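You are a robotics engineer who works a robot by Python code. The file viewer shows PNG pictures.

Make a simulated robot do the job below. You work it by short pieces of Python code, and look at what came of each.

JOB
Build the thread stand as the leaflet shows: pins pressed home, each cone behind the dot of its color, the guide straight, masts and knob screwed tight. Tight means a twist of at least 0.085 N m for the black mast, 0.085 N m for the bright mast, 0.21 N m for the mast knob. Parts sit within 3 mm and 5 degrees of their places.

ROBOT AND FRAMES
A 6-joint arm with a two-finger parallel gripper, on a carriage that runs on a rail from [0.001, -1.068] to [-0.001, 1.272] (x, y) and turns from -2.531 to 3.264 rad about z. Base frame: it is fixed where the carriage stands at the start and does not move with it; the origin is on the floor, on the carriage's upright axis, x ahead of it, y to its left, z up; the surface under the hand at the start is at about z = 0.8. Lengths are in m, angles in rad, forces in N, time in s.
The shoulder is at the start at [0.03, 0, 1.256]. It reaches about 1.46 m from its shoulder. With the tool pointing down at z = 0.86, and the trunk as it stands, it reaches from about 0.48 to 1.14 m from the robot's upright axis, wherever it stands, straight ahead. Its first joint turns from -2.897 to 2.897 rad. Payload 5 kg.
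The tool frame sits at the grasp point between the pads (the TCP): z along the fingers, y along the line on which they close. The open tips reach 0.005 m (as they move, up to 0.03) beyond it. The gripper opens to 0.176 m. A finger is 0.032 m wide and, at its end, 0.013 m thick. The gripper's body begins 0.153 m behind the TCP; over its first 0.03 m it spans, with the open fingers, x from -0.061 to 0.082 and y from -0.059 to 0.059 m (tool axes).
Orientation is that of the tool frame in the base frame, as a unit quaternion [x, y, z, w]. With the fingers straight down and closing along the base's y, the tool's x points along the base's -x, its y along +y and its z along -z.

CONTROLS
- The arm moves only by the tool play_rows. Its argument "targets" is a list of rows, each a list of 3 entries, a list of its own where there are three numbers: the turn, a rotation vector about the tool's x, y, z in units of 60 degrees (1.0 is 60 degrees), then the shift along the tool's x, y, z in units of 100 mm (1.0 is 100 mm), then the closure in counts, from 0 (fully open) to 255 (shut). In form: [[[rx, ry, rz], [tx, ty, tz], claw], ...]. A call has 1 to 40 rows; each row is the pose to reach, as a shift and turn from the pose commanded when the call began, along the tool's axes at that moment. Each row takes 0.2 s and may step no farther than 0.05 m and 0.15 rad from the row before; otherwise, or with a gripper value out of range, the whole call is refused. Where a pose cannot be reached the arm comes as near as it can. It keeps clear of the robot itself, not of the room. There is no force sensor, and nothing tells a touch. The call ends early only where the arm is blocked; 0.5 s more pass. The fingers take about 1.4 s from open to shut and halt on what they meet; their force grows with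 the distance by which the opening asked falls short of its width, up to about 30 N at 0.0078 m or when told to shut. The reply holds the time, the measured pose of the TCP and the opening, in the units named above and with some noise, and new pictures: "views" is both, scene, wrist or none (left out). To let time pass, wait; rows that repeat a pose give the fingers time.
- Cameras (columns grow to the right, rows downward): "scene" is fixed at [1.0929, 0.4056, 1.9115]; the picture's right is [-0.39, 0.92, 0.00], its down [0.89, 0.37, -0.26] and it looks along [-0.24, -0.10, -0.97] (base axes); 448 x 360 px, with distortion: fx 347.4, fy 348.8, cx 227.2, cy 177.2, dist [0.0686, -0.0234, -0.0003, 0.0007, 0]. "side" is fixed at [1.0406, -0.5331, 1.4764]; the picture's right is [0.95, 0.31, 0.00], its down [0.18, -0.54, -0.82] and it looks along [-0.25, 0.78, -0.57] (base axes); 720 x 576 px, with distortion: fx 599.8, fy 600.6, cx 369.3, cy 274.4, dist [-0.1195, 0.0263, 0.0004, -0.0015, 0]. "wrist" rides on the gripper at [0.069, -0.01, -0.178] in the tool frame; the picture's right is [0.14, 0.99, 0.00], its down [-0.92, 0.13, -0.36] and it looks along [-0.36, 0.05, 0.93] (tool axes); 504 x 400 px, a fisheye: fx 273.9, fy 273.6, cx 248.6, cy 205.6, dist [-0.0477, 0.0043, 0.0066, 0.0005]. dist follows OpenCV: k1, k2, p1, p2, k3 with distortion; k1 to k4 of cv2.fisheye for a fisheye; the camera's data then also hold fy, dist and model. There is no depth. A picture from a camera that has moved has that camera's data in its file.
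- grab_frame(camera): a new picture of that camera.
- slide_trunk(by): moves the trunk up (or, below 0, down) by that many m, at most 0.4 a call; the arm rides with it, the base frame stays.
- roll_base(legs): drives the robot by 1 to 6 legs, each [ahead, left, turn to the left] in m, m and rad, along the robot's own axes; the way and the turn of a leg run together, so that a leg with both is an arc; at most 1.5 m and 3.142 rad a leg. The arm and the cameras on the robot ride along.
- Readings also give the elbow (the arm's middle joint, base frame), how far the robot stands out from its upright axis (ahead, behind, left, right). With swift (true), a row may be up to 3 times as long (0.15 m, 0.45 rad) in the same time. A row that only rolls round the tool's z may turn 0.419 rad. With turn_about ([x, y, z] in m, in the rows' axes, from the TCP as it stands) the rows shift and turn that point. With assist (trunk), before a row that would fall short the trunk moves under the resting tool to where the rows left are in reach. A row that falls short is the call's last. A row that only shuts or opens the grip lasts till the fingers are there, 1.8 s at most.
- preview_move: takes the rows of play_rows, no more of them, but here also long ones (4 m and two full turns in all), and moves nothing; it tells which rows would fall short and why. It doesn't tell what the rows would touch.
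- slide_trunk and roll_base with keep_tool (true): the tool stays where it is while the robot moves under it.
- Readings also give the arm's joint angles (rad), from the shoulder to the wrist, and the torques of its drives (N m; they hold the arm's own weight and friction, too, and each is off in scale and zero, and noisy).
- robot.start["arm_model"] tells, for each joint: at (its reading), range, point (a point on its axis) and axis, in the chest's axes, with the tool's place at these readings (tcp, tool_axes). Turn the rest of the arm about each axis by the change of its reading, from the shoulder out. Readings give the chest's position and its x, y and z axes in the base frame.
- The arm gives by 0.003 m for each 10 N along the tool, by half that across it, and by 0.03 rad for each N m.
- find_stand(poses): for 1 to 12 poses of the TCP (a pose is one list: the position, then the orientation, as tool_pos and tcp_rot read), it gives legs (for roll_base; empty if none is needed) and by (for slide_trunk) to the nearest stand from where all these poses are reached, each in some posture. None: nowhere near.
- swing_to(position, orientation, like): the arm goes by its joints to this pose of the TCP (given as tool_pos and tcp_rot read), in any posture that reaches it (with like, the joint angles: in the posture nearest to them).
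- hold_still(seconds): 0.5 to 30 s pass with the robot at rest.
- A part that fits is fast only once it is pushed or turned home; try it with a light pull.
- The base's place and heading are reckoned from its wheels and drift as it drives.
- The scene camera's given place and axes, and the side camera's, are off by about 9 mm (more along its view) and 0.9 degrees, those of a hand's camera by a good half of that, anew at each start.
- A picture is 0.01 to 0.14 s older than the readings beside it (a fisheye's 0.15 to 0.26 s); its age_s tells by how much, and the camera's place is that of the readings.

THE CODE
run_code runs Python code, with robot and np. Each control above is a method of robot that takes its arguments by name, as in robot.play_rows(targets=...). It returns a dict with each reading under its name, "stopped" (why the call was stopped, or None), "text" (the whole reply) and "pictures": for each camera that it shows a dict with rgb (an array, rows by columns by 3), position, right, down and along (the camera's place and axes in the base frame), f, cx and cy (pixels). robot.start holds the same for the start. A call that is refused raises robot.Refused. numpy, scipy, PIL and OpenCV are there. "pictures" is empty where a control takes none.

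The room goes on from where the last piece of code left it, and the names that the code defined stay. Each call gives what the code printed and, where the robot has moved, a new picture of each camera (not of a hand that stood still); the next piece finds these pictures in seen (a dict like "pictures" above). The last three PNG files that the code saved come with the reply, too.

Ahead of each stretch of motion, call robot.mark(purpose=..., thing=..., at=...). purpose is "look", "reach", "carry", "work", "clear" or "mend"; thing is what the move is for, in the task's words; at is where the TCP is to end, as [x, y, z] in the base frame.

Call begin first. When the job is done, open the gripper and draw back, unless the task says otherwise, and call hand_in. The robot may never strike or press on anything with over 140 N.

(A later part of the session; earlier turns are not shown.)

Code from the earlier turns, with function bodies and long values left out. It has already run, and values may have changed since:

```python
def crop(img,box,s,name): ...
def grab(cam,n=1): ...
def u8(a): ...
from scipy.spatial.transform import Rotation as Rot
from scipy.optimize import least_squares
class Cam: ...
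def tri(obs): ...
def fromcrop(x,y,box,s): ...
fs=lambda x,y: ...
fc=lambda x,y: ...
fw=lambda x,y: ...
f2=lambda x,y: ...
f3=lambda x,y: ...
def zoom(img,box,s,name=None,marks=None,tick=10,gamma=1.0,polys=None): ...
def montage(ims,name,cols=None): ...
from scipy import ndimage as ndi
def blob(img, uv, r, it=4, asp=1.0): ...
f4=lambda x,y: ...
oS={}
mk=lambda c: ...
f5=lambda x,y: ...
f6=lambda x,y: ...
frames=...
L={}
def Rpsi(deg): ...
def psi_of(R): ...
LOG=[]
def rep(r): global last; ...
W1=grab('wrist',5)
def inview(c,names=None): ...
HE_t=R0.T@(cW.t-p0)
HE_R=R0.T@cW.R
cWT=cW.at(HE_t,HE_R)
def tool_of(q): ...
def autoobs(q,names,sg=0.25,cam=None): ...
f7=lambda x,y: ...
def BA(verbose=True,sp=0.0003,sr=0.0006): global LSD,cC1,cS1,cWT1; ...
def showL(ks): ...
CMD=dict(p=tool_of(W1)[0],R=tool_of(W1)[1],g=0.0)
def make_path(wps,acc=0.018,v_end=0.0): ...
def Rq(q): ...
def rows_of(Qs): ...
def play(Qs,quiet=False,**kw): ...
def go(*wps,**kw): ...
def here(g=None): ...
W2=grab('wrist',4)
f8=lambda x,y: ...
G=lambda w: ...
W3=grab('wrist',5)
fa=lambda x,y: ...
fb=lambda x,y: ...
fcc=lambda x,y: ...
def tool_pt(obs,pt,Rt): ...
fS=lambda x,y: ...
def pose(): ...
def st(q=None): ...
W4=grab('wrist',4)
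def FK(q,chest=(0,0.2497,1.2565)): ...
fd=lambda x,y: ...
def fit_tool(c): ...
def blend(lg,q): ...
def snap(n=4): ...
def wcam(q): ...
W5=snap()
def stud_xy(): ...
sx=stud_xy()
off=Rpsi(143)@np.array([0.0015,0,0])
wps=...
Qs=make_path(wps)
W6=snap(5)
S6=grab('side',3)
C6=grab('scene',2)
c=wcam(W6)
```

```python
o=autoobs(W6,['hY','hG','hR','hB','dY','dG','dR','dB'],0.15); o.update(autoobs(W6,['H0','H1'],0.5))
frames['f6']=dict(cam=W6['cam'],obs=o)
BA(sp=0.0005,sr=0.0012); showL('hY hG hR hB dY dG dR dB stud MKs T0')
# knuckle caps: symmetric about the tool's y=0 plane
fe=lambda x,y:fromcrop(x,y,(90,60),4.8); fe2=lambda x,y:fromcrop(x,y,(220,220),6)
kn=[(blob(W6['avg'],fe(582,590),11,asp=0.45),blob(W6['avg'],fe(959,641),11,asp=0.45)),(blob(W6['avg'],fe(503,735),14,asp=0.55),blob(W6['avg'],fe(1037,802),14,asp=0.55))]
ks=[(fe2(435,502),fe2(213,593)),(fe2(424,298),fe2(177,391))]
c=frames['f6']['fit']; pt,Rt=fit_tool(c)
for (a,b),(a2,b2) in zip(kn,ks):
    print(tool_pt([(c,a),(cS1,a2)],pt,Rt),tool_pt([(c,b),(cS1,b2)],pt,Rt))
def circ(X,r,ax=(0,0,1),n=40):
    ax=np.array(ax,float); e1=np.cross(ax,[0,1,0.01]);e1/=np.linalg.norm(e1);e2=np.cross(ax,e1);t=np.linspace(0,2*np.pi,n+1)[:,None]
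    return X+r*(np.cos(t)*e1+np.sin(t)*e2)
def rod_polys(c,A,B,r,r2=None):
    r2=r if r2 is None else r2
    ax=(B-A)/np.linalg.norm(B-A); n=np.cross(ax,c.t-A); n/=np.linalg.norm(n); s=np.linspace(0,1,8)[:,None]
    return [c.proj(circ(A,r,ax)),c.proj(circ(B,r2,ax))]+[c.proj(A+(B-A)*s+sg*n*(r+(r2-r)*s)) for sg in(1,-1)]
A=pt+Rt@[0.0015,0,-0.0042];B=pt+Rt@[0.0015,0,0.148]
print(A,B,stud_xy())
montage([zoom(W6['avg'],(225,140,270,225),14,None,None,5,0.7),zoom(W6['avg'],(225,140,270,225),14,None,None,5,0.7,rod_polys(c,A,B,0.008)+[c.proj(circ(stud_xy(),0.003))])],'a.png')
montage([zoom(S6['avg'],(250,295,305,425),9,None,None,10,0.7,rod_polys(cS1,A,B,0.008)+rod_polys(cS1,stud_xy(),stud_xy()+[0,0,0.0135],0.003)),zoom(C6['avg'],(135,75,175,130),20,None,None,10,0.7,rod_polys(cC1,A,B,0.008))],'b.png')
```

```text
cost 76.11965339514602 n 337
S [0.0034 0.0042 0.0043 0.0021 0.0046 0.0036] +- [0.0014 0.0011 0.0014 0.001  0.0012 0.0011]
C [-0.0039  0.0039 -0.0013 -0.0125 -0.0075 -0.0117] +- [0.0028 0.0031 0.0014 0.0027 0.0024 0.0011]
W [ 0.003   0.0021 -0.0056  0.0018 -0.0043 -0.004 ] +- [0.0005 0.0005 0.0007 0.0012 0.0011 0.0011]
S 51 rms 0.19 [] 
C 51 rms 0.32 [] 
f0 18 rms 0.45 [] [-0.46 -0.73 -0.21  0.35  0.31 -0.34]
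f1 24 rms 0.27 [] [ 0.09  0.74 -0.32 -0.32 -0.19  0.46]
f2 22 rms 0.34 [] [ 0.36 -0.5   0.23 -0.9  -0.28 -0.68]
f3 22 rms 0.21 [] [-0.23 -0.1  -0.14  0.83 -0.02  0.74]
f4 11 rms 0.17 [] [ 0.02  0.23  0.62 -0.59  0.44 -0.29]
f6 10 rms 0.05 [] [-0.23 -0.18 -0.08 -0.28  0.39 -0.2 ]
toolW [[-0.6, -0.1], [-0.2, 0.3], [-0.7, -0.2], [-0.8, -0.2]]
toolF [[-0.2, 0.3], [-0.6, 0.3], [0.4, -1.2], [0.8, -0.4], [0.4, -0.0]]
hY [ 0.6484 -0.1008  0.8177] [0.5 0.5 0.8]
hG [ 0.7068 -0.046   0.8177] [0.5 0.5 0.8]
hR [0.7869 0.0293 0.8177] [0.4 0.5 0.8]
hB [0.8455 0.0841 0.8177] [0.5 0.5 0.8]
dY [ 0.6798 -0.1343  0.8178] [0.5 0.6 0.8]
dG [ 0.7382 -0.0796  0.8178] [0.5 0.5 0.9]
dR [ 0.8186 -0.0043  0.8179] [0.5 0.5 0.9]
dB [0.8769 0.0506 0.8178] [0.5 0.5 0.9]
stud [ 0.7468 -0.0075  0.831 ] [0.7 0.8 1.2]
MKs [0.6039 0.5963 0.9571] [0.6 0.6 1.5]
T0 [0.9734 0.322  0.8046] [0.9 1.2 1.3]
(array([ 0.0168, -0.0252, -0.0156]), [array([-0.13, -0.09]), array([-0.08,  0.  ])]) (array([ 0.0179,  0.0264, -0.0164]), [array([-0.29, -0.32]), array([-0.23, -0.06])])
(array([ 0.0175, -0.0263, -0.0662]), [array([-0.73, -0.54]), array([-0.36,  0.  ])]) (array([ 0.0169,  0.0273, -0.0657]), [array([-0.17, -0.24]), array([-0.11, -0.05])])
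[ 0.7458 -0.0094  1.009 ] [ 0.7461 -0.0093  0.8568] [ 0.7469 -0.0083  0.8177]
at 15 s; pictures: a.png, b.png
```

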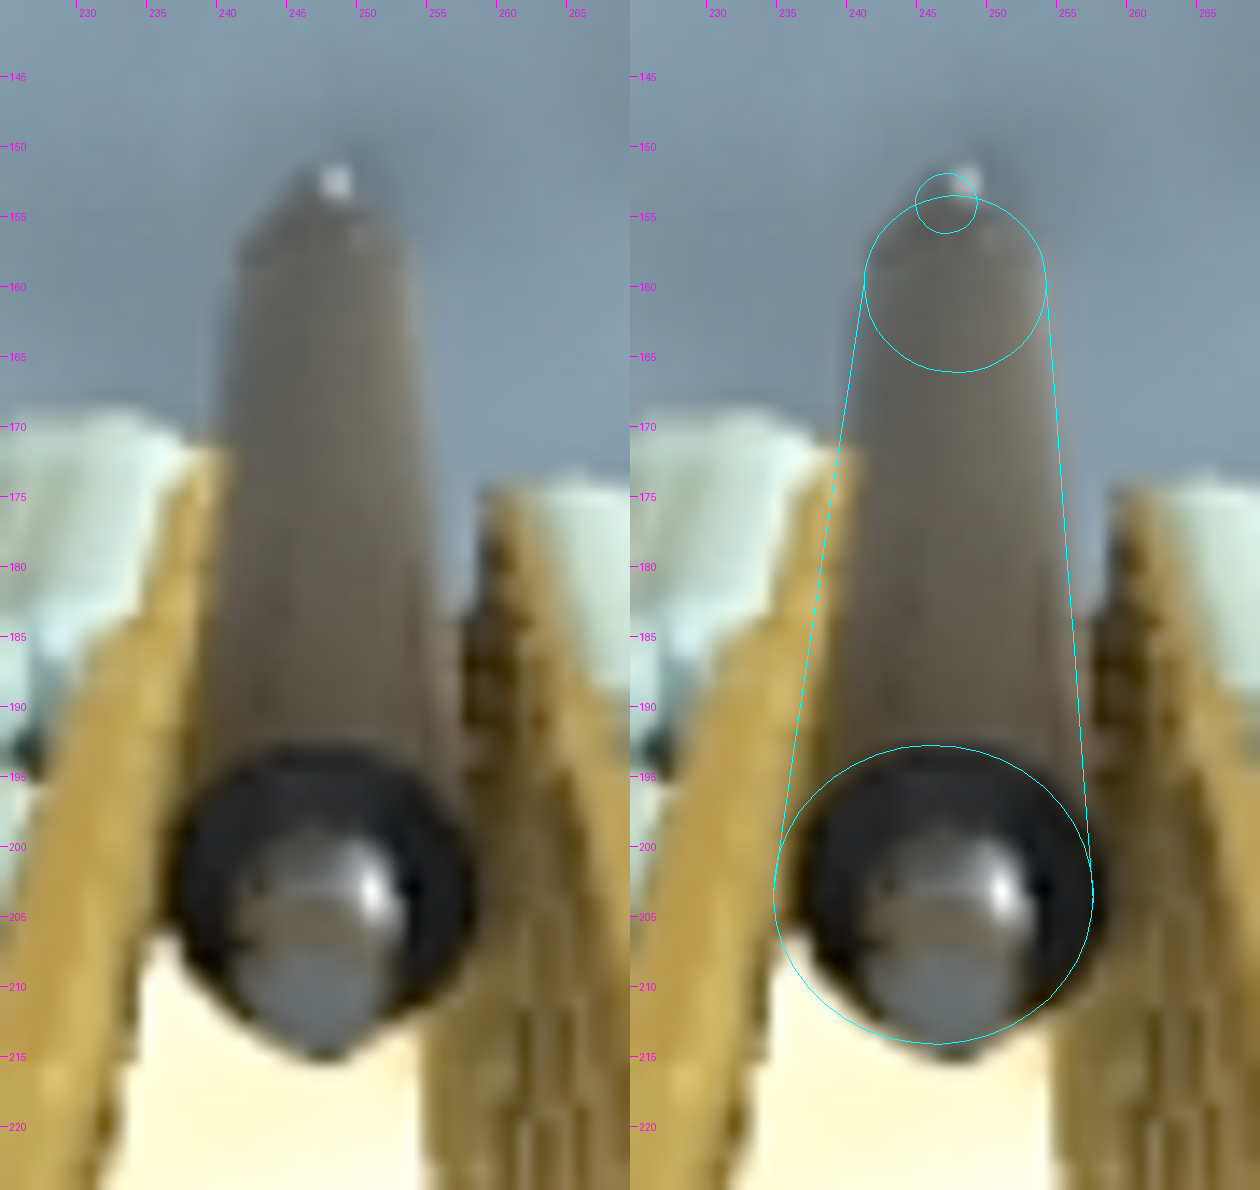

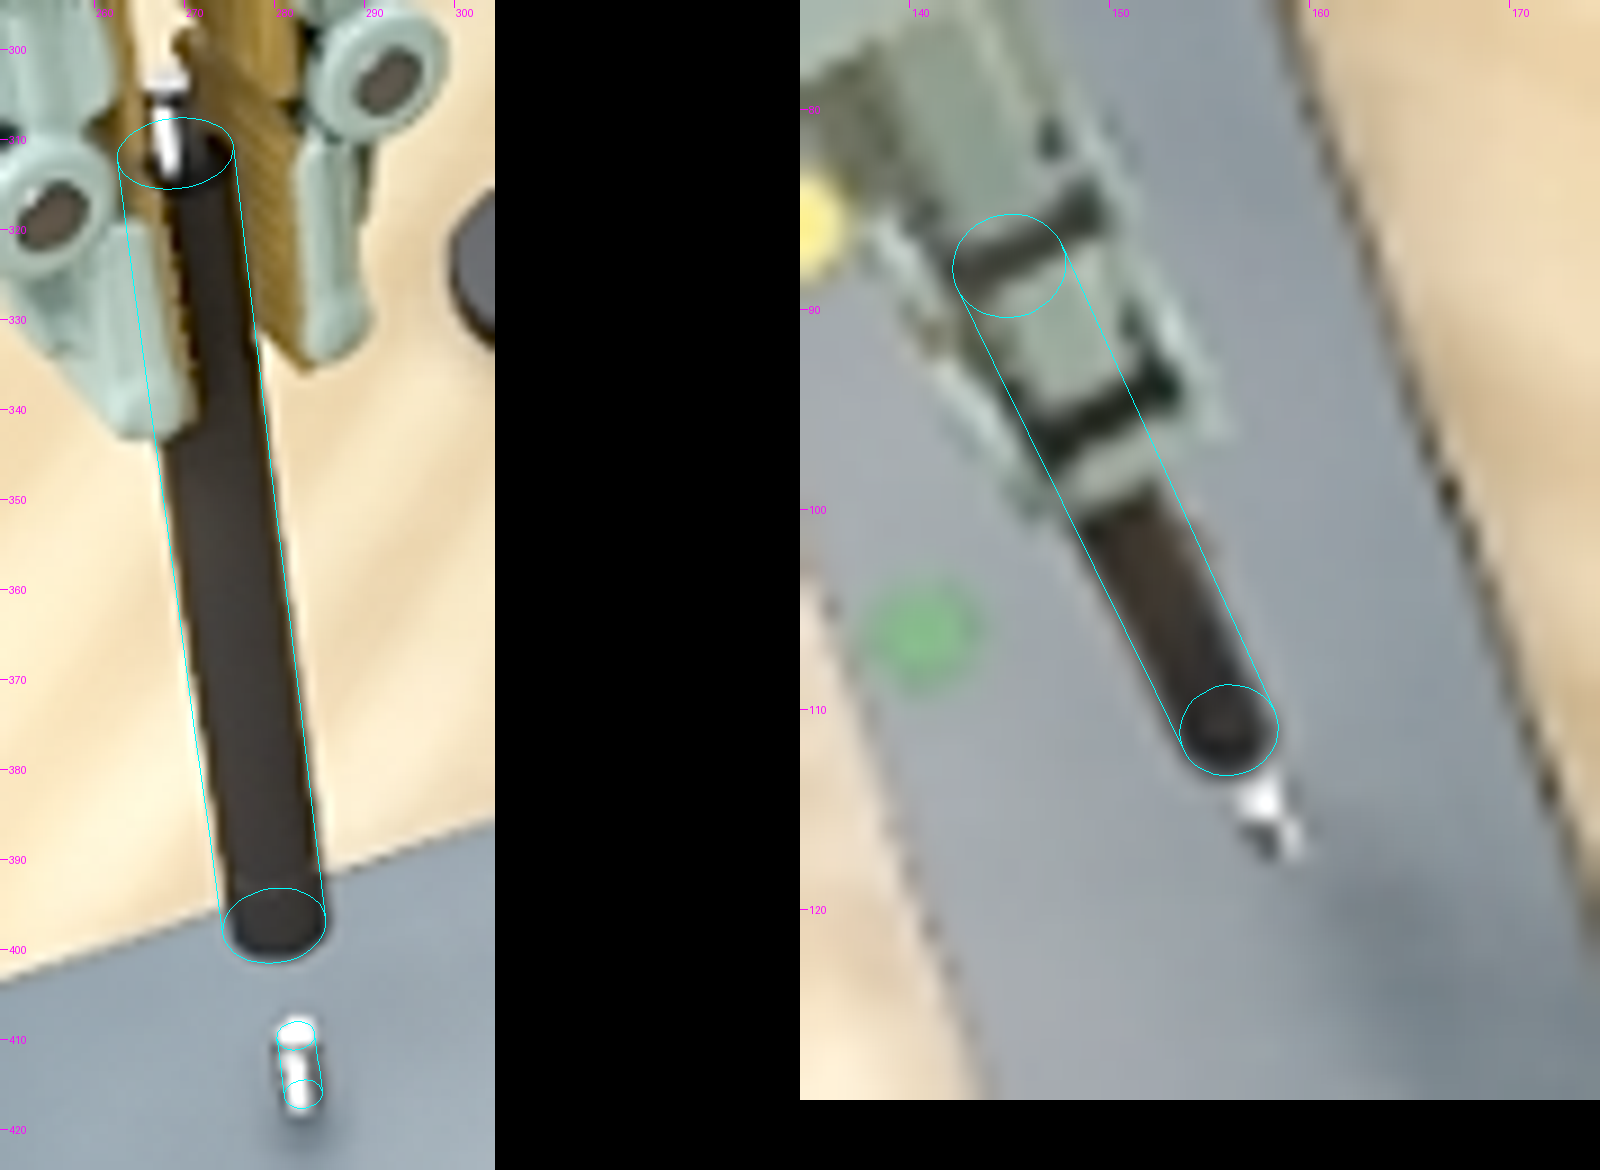

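```python
robot.mark(purpose='carry',thing='black mast',at=[0.746,-0.0075,0.9755])
xy=CMD['p'][:2]+[0.0007,0.0005]
r=go(dict(p=[*xy,0.986],v=0.012,r=0.002),dict(p=[*xy,0.9755],v=0.004))
W7=snap(4); S7=grab('side',2)
def pnp(q,names,sg=0.15,add=None):
    """camera pose from the base's landmarks, with the reported pose as prior"""
    c=wcam(q); o=autoobs(q,names,sg); o=autoobs(q,names,sg,cam=c)
    X=np.array([L[k] for k in names]);uv=np.array([o[k][0] for k in names]); p,R=q['T']
    def mk(x):
        Rt=Rot.from_rotvec(x[3:]).as_matrix()@R; return cWT1.at(p+x[:3]+Rt@cWT1.t,Rt@cWT1.R)
    s=least_squares(lambda x:np.r_[((mk(x).proj(X)-uv)/sg).ravel(),x[:3]/0.0008,x[3:]/0.0015],np.zeros(6),x_scale=0.001,loss='soft_l1')
    c=mk(s.x); print('pnp',(s.x*1000).round(1),'res',np.abs(c.proj(X)-uv).max(1).round(2)); q['o']=o
    if add: frames[add]=dict(cam=q['cam'],obs=o)
    return c
B8=['hY','hG','hR','hB','dY','dG','dR','dB']
c=pnp(W7,B8,add='f7'); pt,Rt=fit_tool(c); print(pt)
A=pt+Rt@[0.0015,0,-0.0042];B=pt+Rt@[0.0015,0,0.148]; print(A,B)
montage([zoom(S7['avg'],(250,305,305,430),9,None,None,10,0.7),zoom(S7['avg'],(250,305,305,430),9,None,None,10,0.7,rod_polys(cS1,A,B,0.008)+rod_polys(cS1,stud_xy(),stud_xy()+[0,0,0.0135],0.003))],'a.png')
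```

```text
5 rows; cmd [ 0.746  -0.0075  0.9755] psi 143.0
t 16.0 stop None pos [0.7473, -0.0062, 0.9752] psi 143.17 zax [-0.0006 -0.0019 -1.    ] w 0.0161
   q [0.344, 0.768, 0.0, 1.843, -0.002, 0.529, -2.841] tau [3.5, -53.82, 2.28, -13.16, 0.11, -0.07, -1.24] chest [0.0, 0.2497, 1.2566]
act [ 0.7465 -0.0067  0.9759] err mm [0.6 0.8 0.4] rot err mrad [-1.4 -0.6  3.3]
pnp [-0.1 -0.7  1.7 -0.2 -0.1 -1.2] res [0.04 0.1  0.12 0.05 0.05 0.01 0.01 0.1 ]
[ 0.7465 -0.0074  0.9776]
[ 0.7477 -0.0083  0.9818] [ 0.7478 -0.0085  0.8296]
at 16 s; pictures: scene, wrist, side, a.png
```

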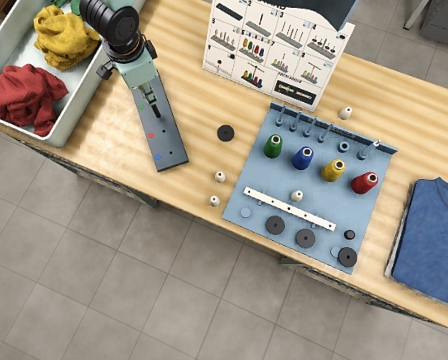

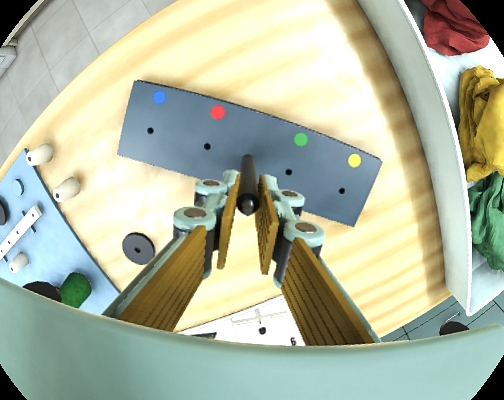

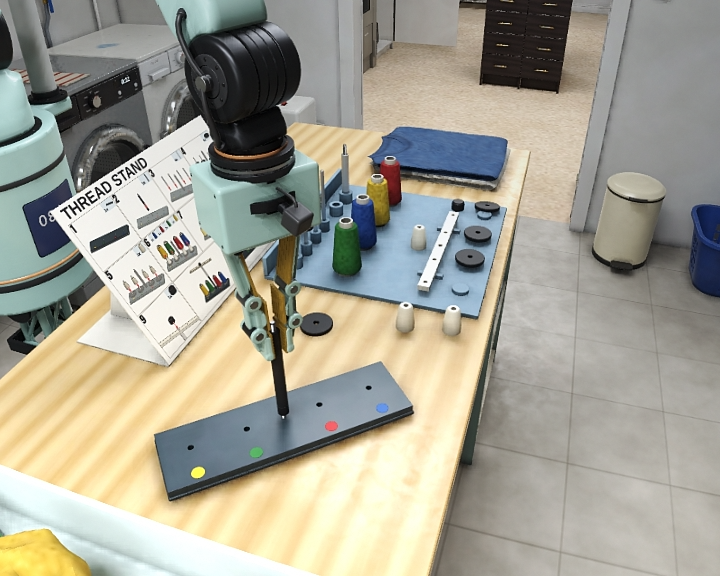

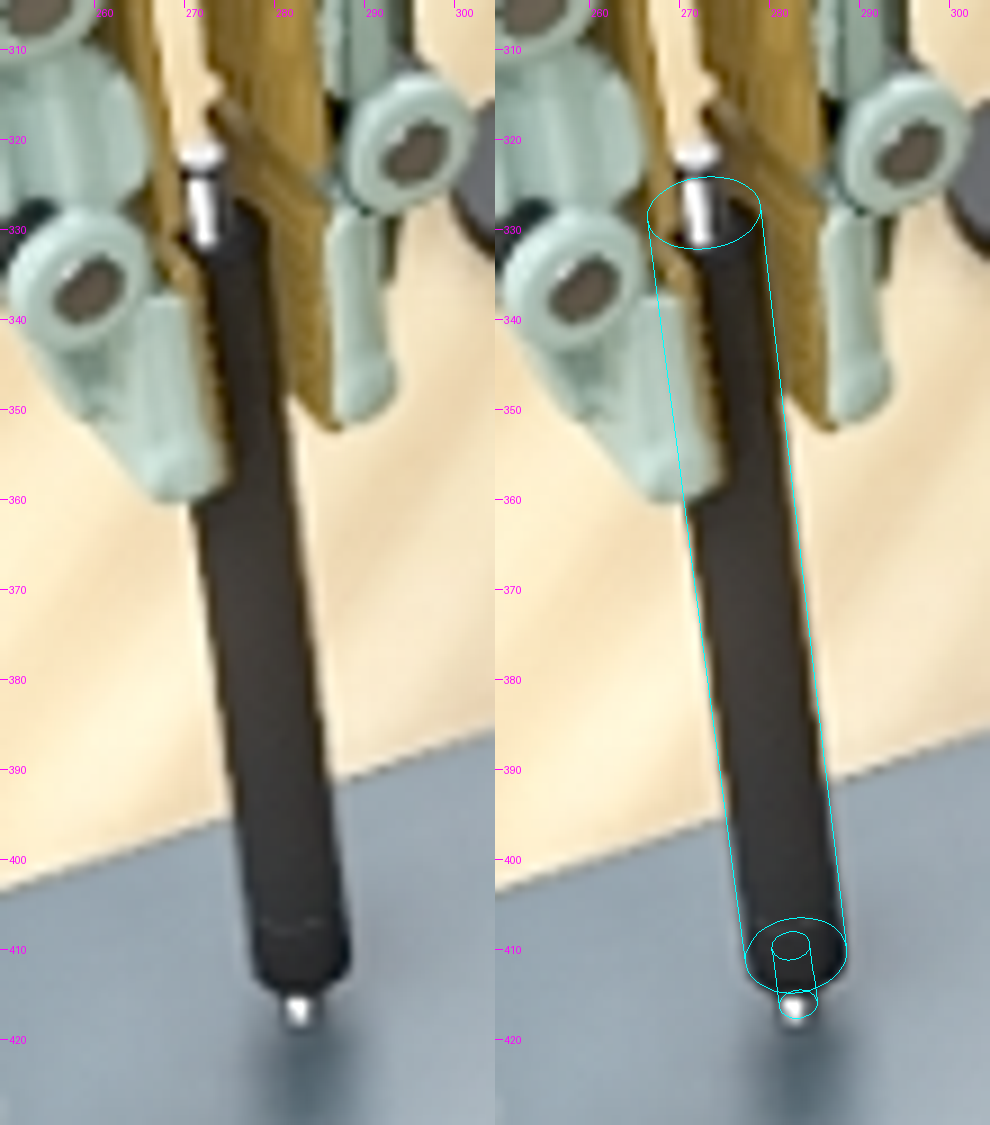

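```python
def knuck(Sq,pt,Rt,w):
    """side-camera knuckle caps on the camera side of the hand"""
    out=[]
    for sy in(-1,1):
        for z,y in((-0.016,0.0178),(-0.066,0.0188)):
            sxx=np.sign((Rt.T@(cS1.t-pt))[0]); X=pt+Rt@[0.0173*sxx,sy*(y+w/2),z]; uv=cS1.proj(X); b=blob(Sq['avg'],uv,5.6); out.append(b-uv)
    return np.array(out)
print(knuck(S6,*W6['T'],0.016).round(2).tolist()); print(knuck(S7,*W7['T'],0.016).round(2).tolist())
print(cS1.proj(W7['T'][0]+[0,0,0.001])-cS1.proj(W7['T'][0]))
for im in W7['ims']+[seen['wrist']['rgb'].astype(np.float32)]: print(blob(im,W7['o']['dB'][0],9),blob(im,W7['o']['dY'][0],9))
q=grab('wrist',1); print(q['age_s'],W7['age_s'],blob(q['avg'],W7['o']['dB'][0],9),blob(q['avg'],W7['o']['dY'][0],9),tool_of(q)[0],tool_of(W7)[0])
print(open('now.json').read()[:600])
```

```text
[[-0.06, 0.78], [0.14, 0.68], [0.11, 0.67], [-0.01, 0.85]]
[[-0.09, 1.24], [-0.21, 0.95], [-0.24, 0.9], [-0.57, 1.17]]
[-0.0732 -0.6006]
[158.8202  96.7946] [354.0944 159.9844]
[158.8164  96.8133] [354.0968 159.9973]
[158.8146  96.8076] [354.0958 159.9957]
[158.8275  96.8026] [354.0912 159.991 ]
[158.8197  96.7901] [354.0969 159.99  ]
0.236 0.236 [158.8105  96.8066] [354.0934 159.9937] [ 0.7463 -0.0062  0.9753] [ 0.7463 -0.0062  0.9753]
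{"scene": "pics/096_scene", "wrist": "pics/096_wrist", "side": "pics/096_side"}
at 16 s; pictures: none, as the robot has not moved
```

```python
del frames['f7']
for rows in ([[[0,0,0.38],[0,0,0.002],255]],[[[0,0,0.38],[0.004,0.002,0.002],255]]):
    try: print(robot.preview_move(targets=rows)['text'])
    except Exception as e: print('ref',e)
def screw_rows(axis_xy,ecc,psi1,z1,step=0.14,ramp=(0.5,)):
    p0_,z0=CMD['psi'],CMD['p'][2]; tot=np.radians(abs(psi1-p0_)); 
    n=max(1,int(np.ceil((tot-2*step*sum(ramp))/step))); w=np.r_[ramp,np.ones(n),ramp[::-1]]; s=np.cumsum(w)/w.sum()
    a0=CMD['p'][:2]+(CMD['R']@np.r_[ecc,0])[:2]; out=[]
    for t in s:
        ps=p0_+(psi1-p0_)*t; a=a0+(np.array(axis_xy)-a0)*min(1,t*3)
        out.append(np.r_[a-(Rpsi(ps)@np.r_[ecc,0])[:2],z0+(z1-z0)*t,np.radians(ps),0,0,CMD['g']])
    return np.array(out)
robot.mark(purpose='work',thing='black mast',at=[0.7469,-0.0083,0.9715])
AX=np.array([0.7468,-0.0084])
r=play(screw_rows(AX,[0.0015,0],43,0.9715))
W8=snap(3); S8=grab('side',2)
c=pnp(W8,['hY','hB','hG']); pt,Rt=W8['T']
A=pt+Rt@[0.0015,0,-0.0042];B=pt+Rt@[0.0015,0,0.148]; print(A,B)
montage([zoom(S8['avg'],(250,305,305,430),9,None,None,10,0.7),zoom(S8['avg'],(250,305,305,430),9,None,None,10,0.7,rod_polys(cS1,A,B,0.008)+rod_polys(cS1,stud_xy(),stud_xy()+[0,0,0.0135],0.003)),zoom(W8['avg'],(225,140,270,225),13,None,None,5,0.7,rod_polys(wcam(W8),A,B,0.008))],'a.png')
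```

```text
every row is in reach
every row is in reach
14 rows; cmd [ 0.7479 -0.0074  0.9715] psi 43.0
t 19.1 stop None pos [0.7485, -0.0064, 0.971] psi 43.43 zax [-0.0019 -0.0007 -1.    ] w 0.0161
   q [0.344, 0.778, 0.0, 1.836, -0.002, 0.531, -1.1] tau [3.49, -55.42, 2.45, -13.15, 0.19, -0.19, -1.38] chest [-0.0002, 0.2497, 1.2566]
act [ 0.7482 -0.0076  0.971 ] err mm [ 0.3 -0.3 -0.5] rot err mrad [-0.6  2.4  7.9]
pnp [ 0.   0.2 -0.   0.   0.1 19. ] res [0.07 0.1  0.07]
[ 0.7471 -0.0087  0.9752] [ 0.7468 -0.0088  0.823 ]
at 19 s; pictures: scene, wrist, side, a.png
```

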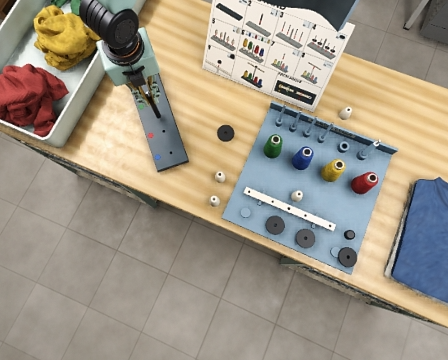

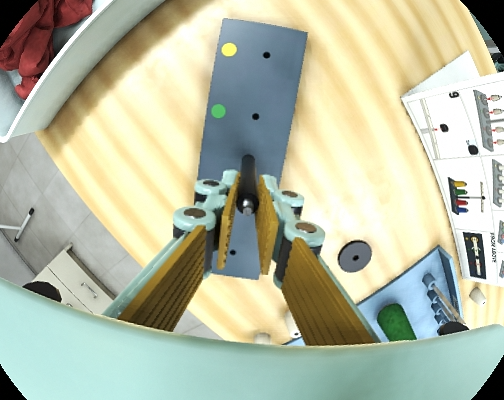

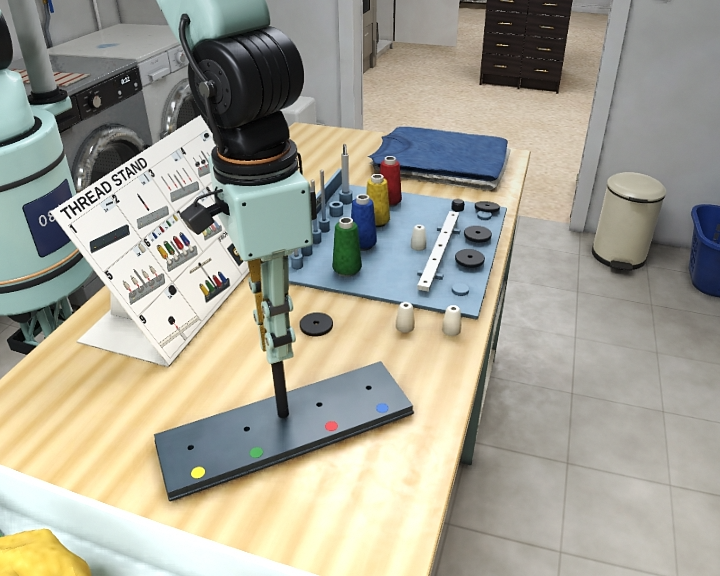

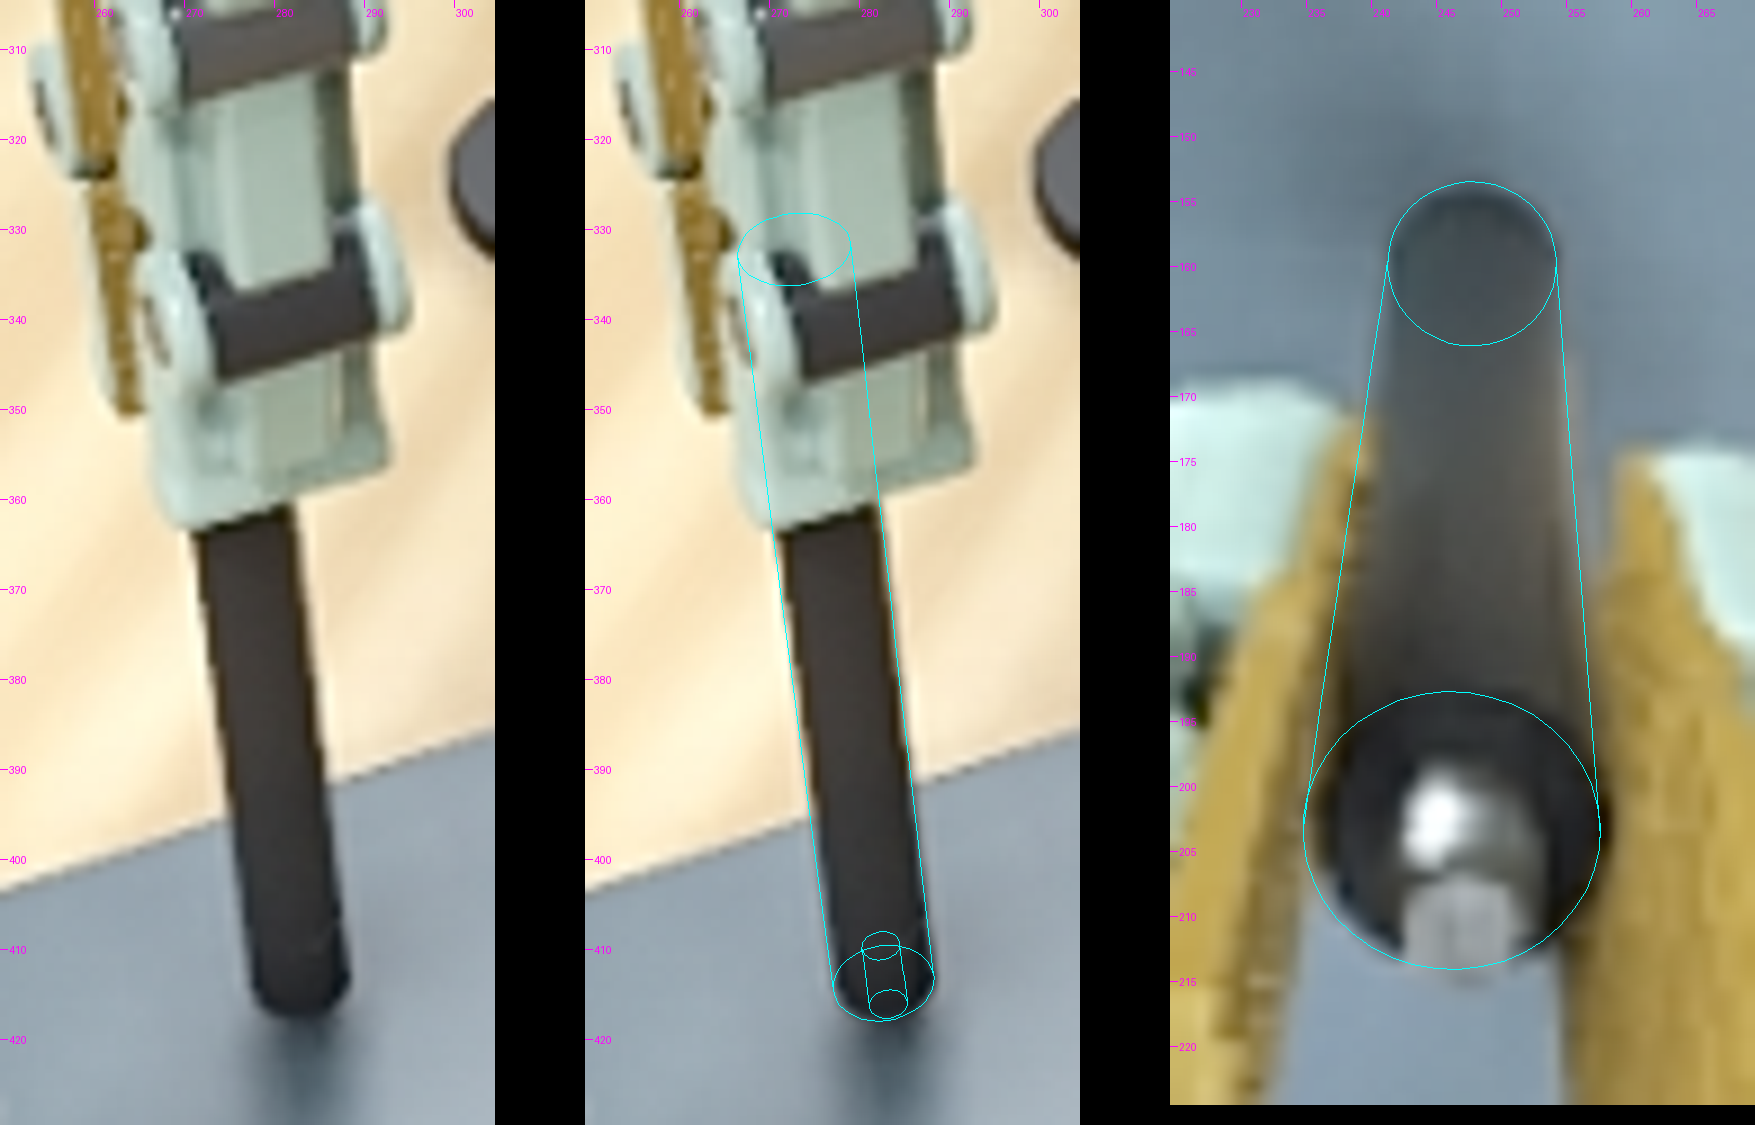

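```python
r=play(screw_rows(AX,[0.0015,0],-188,0.968,step=0.28,ramp=(0.15,0.6)))
W9=snap(3); S9=grab('side',2)
def mast_view(Wq,Sq,top=-0.0042,ln=0.1522,ecc=(0.0015,0),name='a.png'):
    pt,Rt=Wq['T']; A=pt+Rt@[*ecc,top];B=pt+Rt@[*ecc,top+ln]; print('model top/foot',A,B)
    montage([zoom(Sq['avg'],(250,305,305,430),9,None,None,10,0.7),zoom(Sq['avg'],(250,305,305,430),9,None,None,10,0.7,rod_polys(cS1,A,B,0.008)+[cS1.proj(circ(stud_xy(),0.008))]),zoom(Wq['avg'],(225,140,270,225),13,None,None,5,0.7,rod_polys(wcam(Wq),A,B,0.008))],name)
mast_view(W9,S9)
```

```text
17 rows; cmd [ 0.7453 -0.0082  0.968 ] psi -188.0
t 22.9 stop None pos [0.7463, -0.0084, 0.9694] psi 171.98 zax [-0.002   0.0001 -1.    ] w 0.0161
   q [0.346, 0.777, 0.0, 1.84, -0.002, 0.525, 2.936] tau [5.76, -50.18, 2.21, -12.29, 0.04, -0.68, -1.4] chest [-0.0005, 0.25, 1.2566]
act [ 0.7467 -0.0086  0.9703] err mm [ 1.3 -0.4  2.3] rot err mrad [-0.2  1.   0.7]
model top/foot [ 0.7481 -0.0088  0.9745] [ 0.748  -0.0089  0.8223]
at 23 s; pictures: scene, wrist, side, a.png
```

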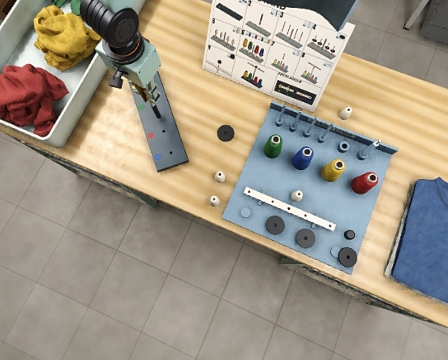

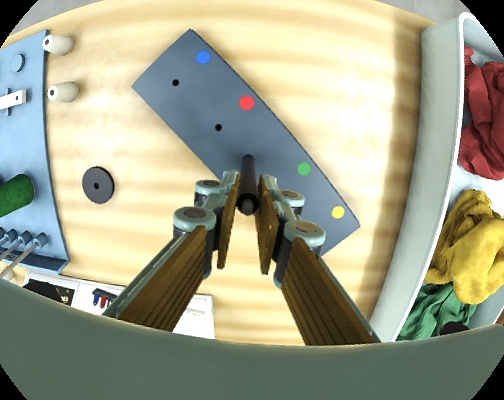

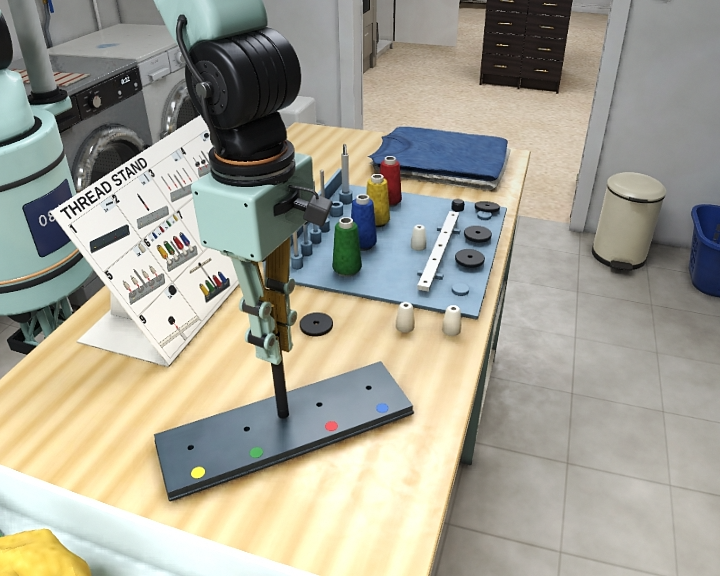

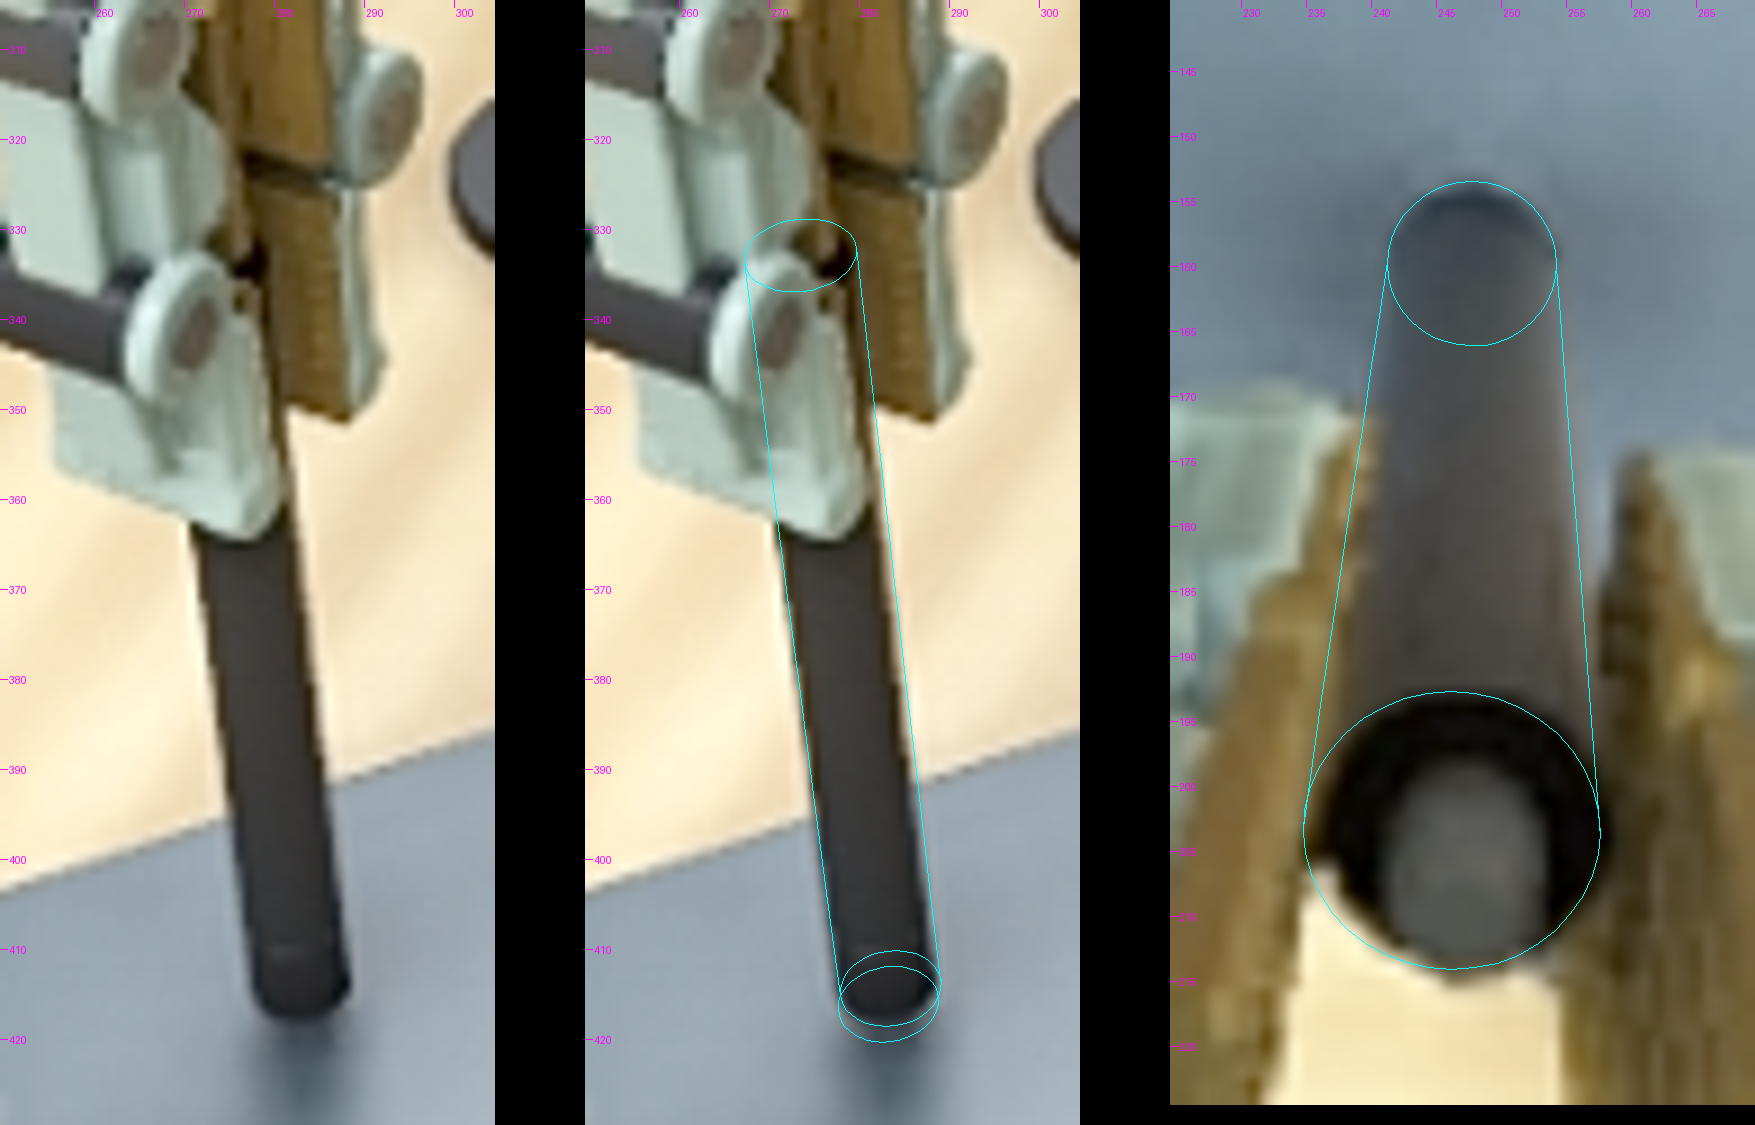

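```python
def foot_v(Sq):
    im=Sq['avg'].mean(2); vs=np.arange(412,424,0.05); pr=np.mean([ndi.map_coordinates(im,[vs,np.full_like(vs,u)],order=3) for u in (282,283,284)],0)
    g=np.gradient(pr); i=np.argmax(g); w=np.clip(g-g[i]*0.5,0,None); return (vs*w).sum()/w.sum()
print([round(foot_v(s),2) for s in (S7,S8,S9)], cS1.proj(circ(stud_xy(),0.0078))[:,1].max())
def roll_rows(xy,z,psi1,g,step=0.40,start=None):
    a=here() if start is None else start; tot=abs(np.radians(psi1)-a[3]); ramp=np.array([0.5]); n=max(1,int(np.ceil((tot-step*(0.5+0.55+0.1))/step))); w=np.r_[0.5,np.ones(n),0.55,0.1]; s=np.cumsum(w)/w.sum()
    return np.array([np.r_[a[:2]+(np.array(xy)-a[:2])*min(1,2*t),a[2]+(z-a[2])*t,a[3]+(np.radians(psi1)-a[3])*t,0,0,g] for t in s])
def stroke(xy,zg,dz,psi0=145,psi1=-190,wopen=0.027,gclose=255,step=0.38):
    a=here(G(wopen)); B_=roll_rows(xy,zg,psi0,G(wopen),start=a); c_=B_[-1].copy(); c_[6]=gclose
    D_=roll_rows(xy,zg-dz,psi1,gclose,step=step,start=c_)
    return np.vstack([a,B_,c_,D_])
Qs=stroke(AX,0.970,0.0015); print(len(Qs)); print(robot.preview_move(targets=rows_of(Qs[:18]))['text'])
try: print(robot.preview_move(targets=rows_of(Qs))['text'])
except Exception as e: print(e)
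```

```text
[np.float64(415.45), np.float64(417.8), np.float64(418.11)] 420.2313896670127
37
would fall short: row 10, 11, 12, 13, 14, 15, 16, 17, 18 (row 10: joint 6 at its end (1 is at the shoulder); short by 0.002 m and 2.88 rad; another posture of the arm reaches the last pose; with assist the robot looks for a place from which the rows are in reach)
would fall short: row 10, 11, 12, 13, 14, 15, 16, 17, 18, 19, 20, 21, 22, 23, 24, 25, 26, 27 (row 10: joint 6 at its end (1 is at the shoulder); short by 0.002 m and 2.88 rad; another posture of the arm reaches the last pose; with assist the robot looks for a place from which the rows are in reach)
at 23 s; pictures: scene, wrist, side
```

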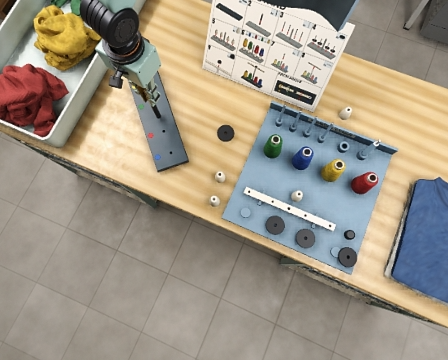

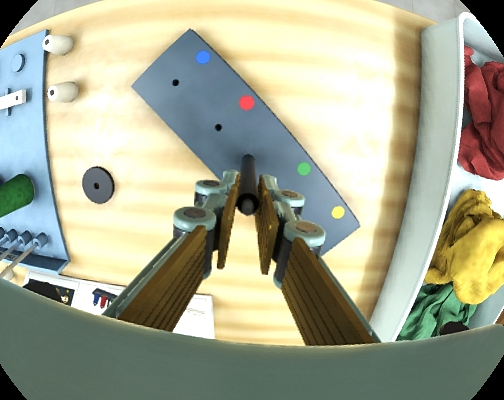

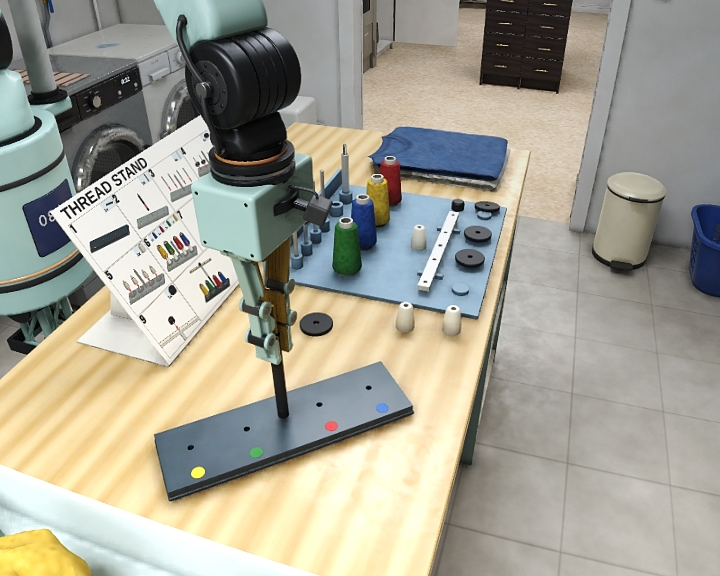

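```python
def rows_of(Qs):
    out=[];prev=np.zeros(3)
    for q in Qs:
        v=Rot.from_matrix(CMD['R'].T@Rq(q)).as_rotvec(); a=np.linalg.norm(v)
        if a>1e-6:
            v=min([v,v*(a-2*np.pi)/a],key=lambda w:np.linalg.norm(w-prev))
        prev=v; out.append([(v/np.radians(60)).tolist(),(CMD['R'].T@(q[:3]-CMD['p'])*10).tolist(),float(np.clip(q[6],0,255))])
    return out
Qs=stroke(AX,0.970,0.0012)
t=robot.preview_move(targets=rows_of(Qs))['text']; print(t)
if 'every row' in t:
    robot.mark(purpose='work',thing='black mast',at=[0.7468,-0.0084,0.969])
    r=play(Qs); W9=snap(2); S9=grab('side',2); print(foot_v(S9)); c=pnp(W9,['hR','hB','dY','dG','dR','dB']); mast_view(W9,S9,ecc=(0,0))
```

```text
every row is in reach
37 rows; cmd [ 0.7468 -0.0084  0.9688] psi -190.0
t 32.7 stop None pos [0.7479, -0.0071, 0.968] psi 170.02 zax [-0.0038  0.0023 -1.    ] w 0.0165
   q [0.346, 0.78, 0.0, 1.836, 0.002, 0.529, 2.969] tau [3.39, -53.3, 2.5, -12.36, -0.2, -0.25, -1.43] chest [-0.0002, 0.2496, 1.2566]
act [ 0.7475 -0.0085  0.9688] err mm [ 0.7 -0.1  0. ] rot err mrad [2.5 3.6 0.3]
418.63454819757175
pnp [-0.1  0.2  0.3  0.1 -0.  62.2] res [0.06 0.03 0.02 0.05 0.03 0.14]
model top/foot [ 0.7475 -0.0085  0.973 ] [ 0.747  -0.0081  0.8208]
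at 33 s; pictures: scene, wrist, side, a.png
```

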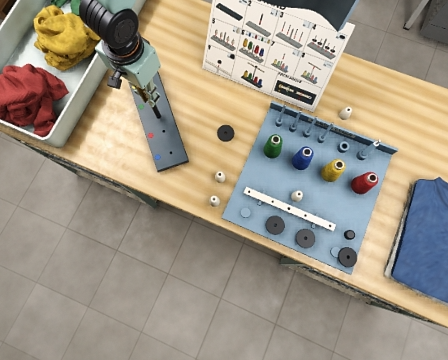

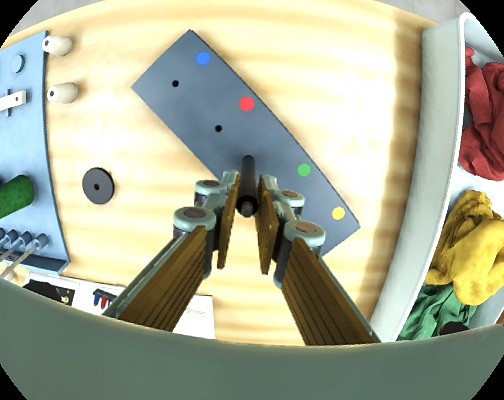

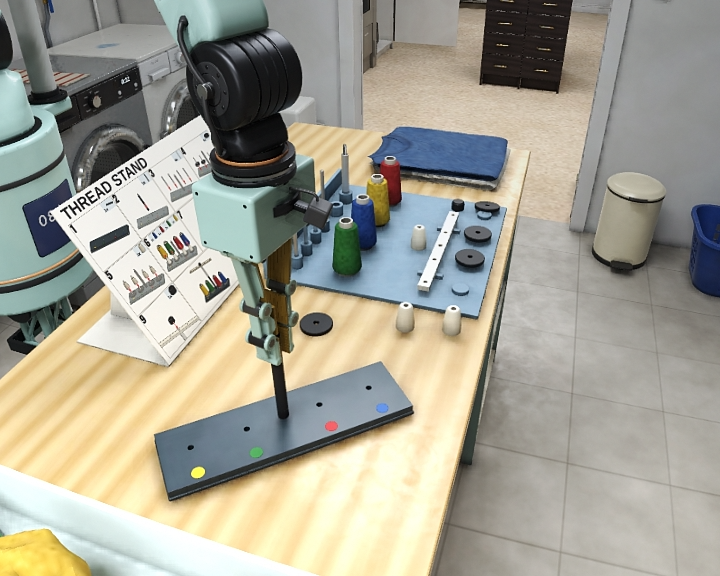

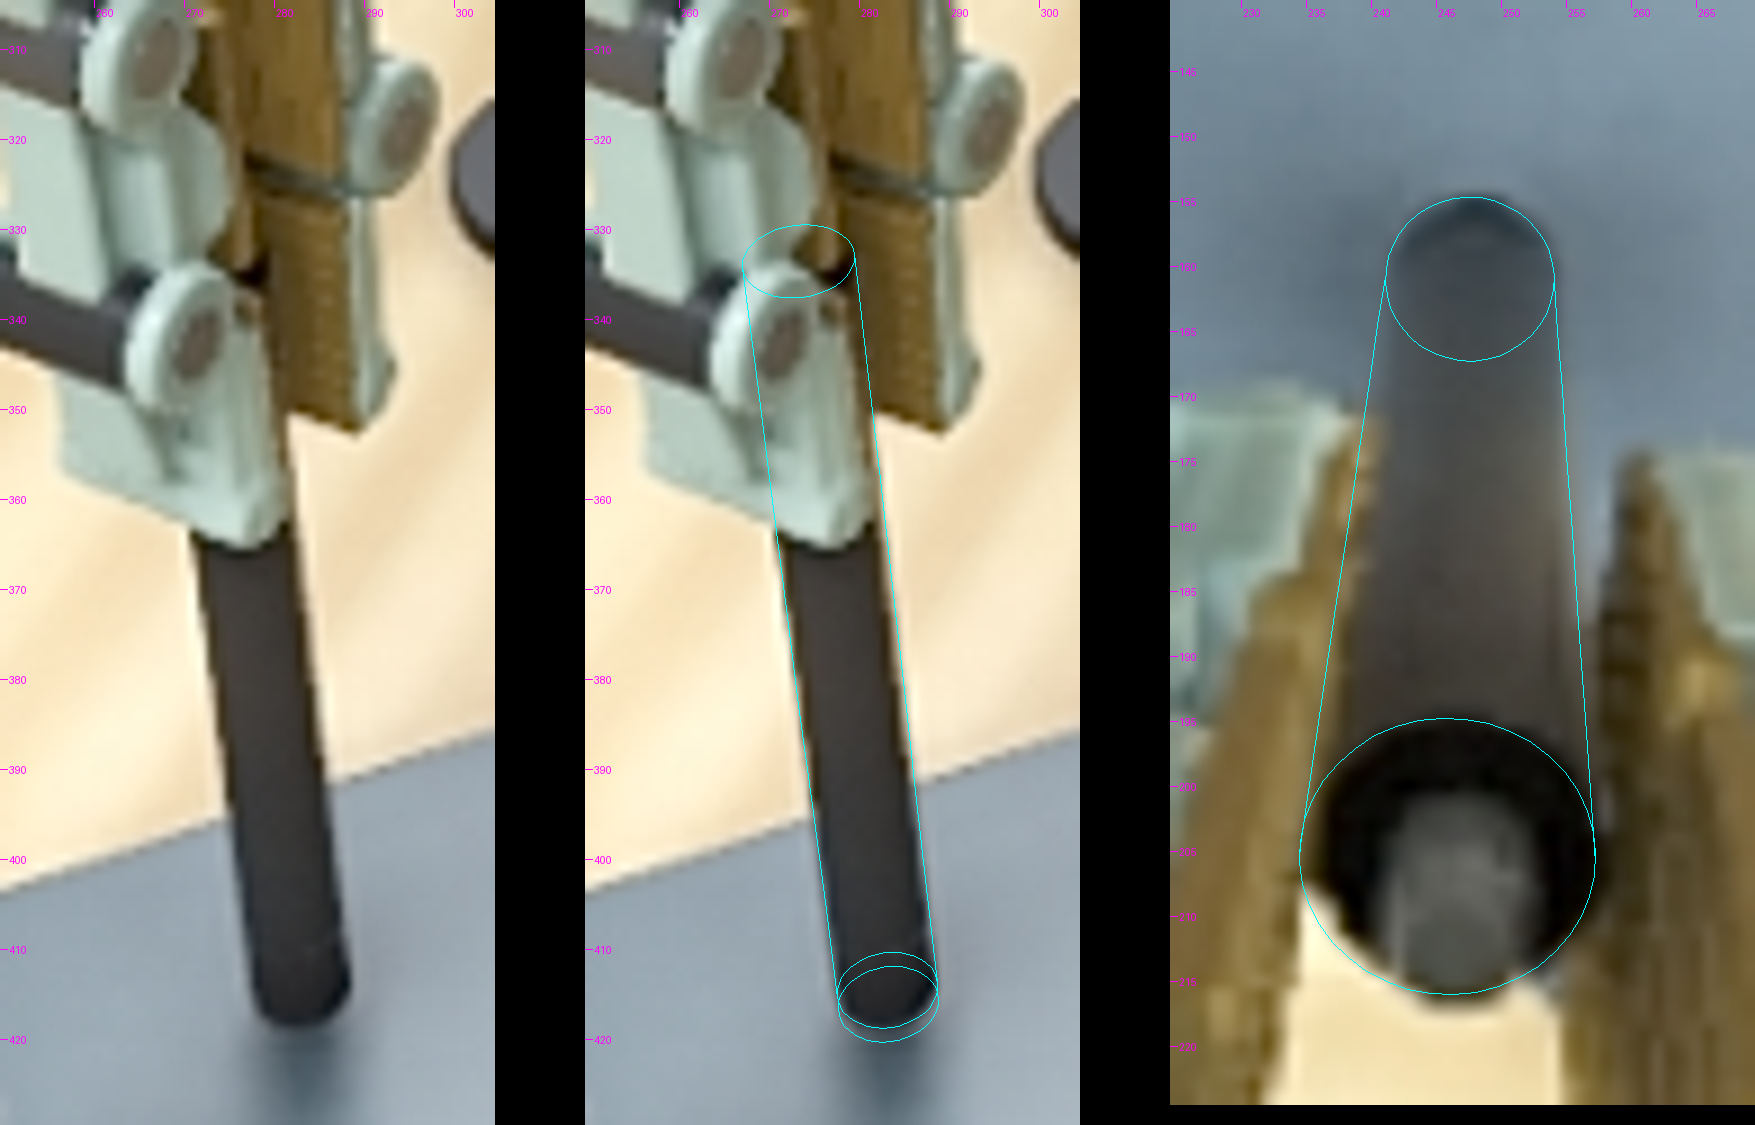

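```python
def base_shift(Sq,names=('dY','dG','dR','dB')):
    return np.array([blob(Sq['avg'],oS[k],9)-oS[k] for k in names]).round(2).tolist()
for i in range(2):
    r=play(stroke(AX,0.969-0.001*i,0.001,gclose=G(0.0128))); S9=grab('side',2); print('foot',foot_v(S9),base_shift(S9))
```

```text
37 rows; cmd [ 0.7468 -0.0084  0.968 ] psi -190.0
t 42.6 stop None pos [0.7485, -0.0079, 0.9693] psi 170.02 zax [ 0.002  -0.0002 -1.    ] w 0.0165
   q [0.346, 0.78, 0.0, 1.84, 0.0, 0.52, 2.971] tau [3.99, -53.13, 2.67, -12.21, 0.06, 0.1, -1.58] chest [-0.0003, 0.2497, 1.2566]
foot 419.20109137734806 [[-0.01, 0.0], [0.07, 0.08], [-0.0, -0.01], [-0.01, -0.01]]
37 rows; cmd [ 0.7468 -0.0084  0.967 ] psi -190.0
t 52.3 stop None pos [0.7477, -0.0071, 0.9673] psi 169.90 zax [-0.006   0.0005 -1.    ] w 0.0165
   q [0.346, 0.784, 0.0, 1.834, -0.003, 0.529, 2.976] tau [3.31, -53.91, 2.45, -13.61, 0.45, -1.14, -1.58] chest [-0.0003, 0.2498, 1.2566]
foot 419.5952297691869 [[-0.0, 0.0], [0.05, 0.07], [0.0, -0.0], [-0.01, -0.01]]
at 52 s; pictures: scene, wrist, side
```

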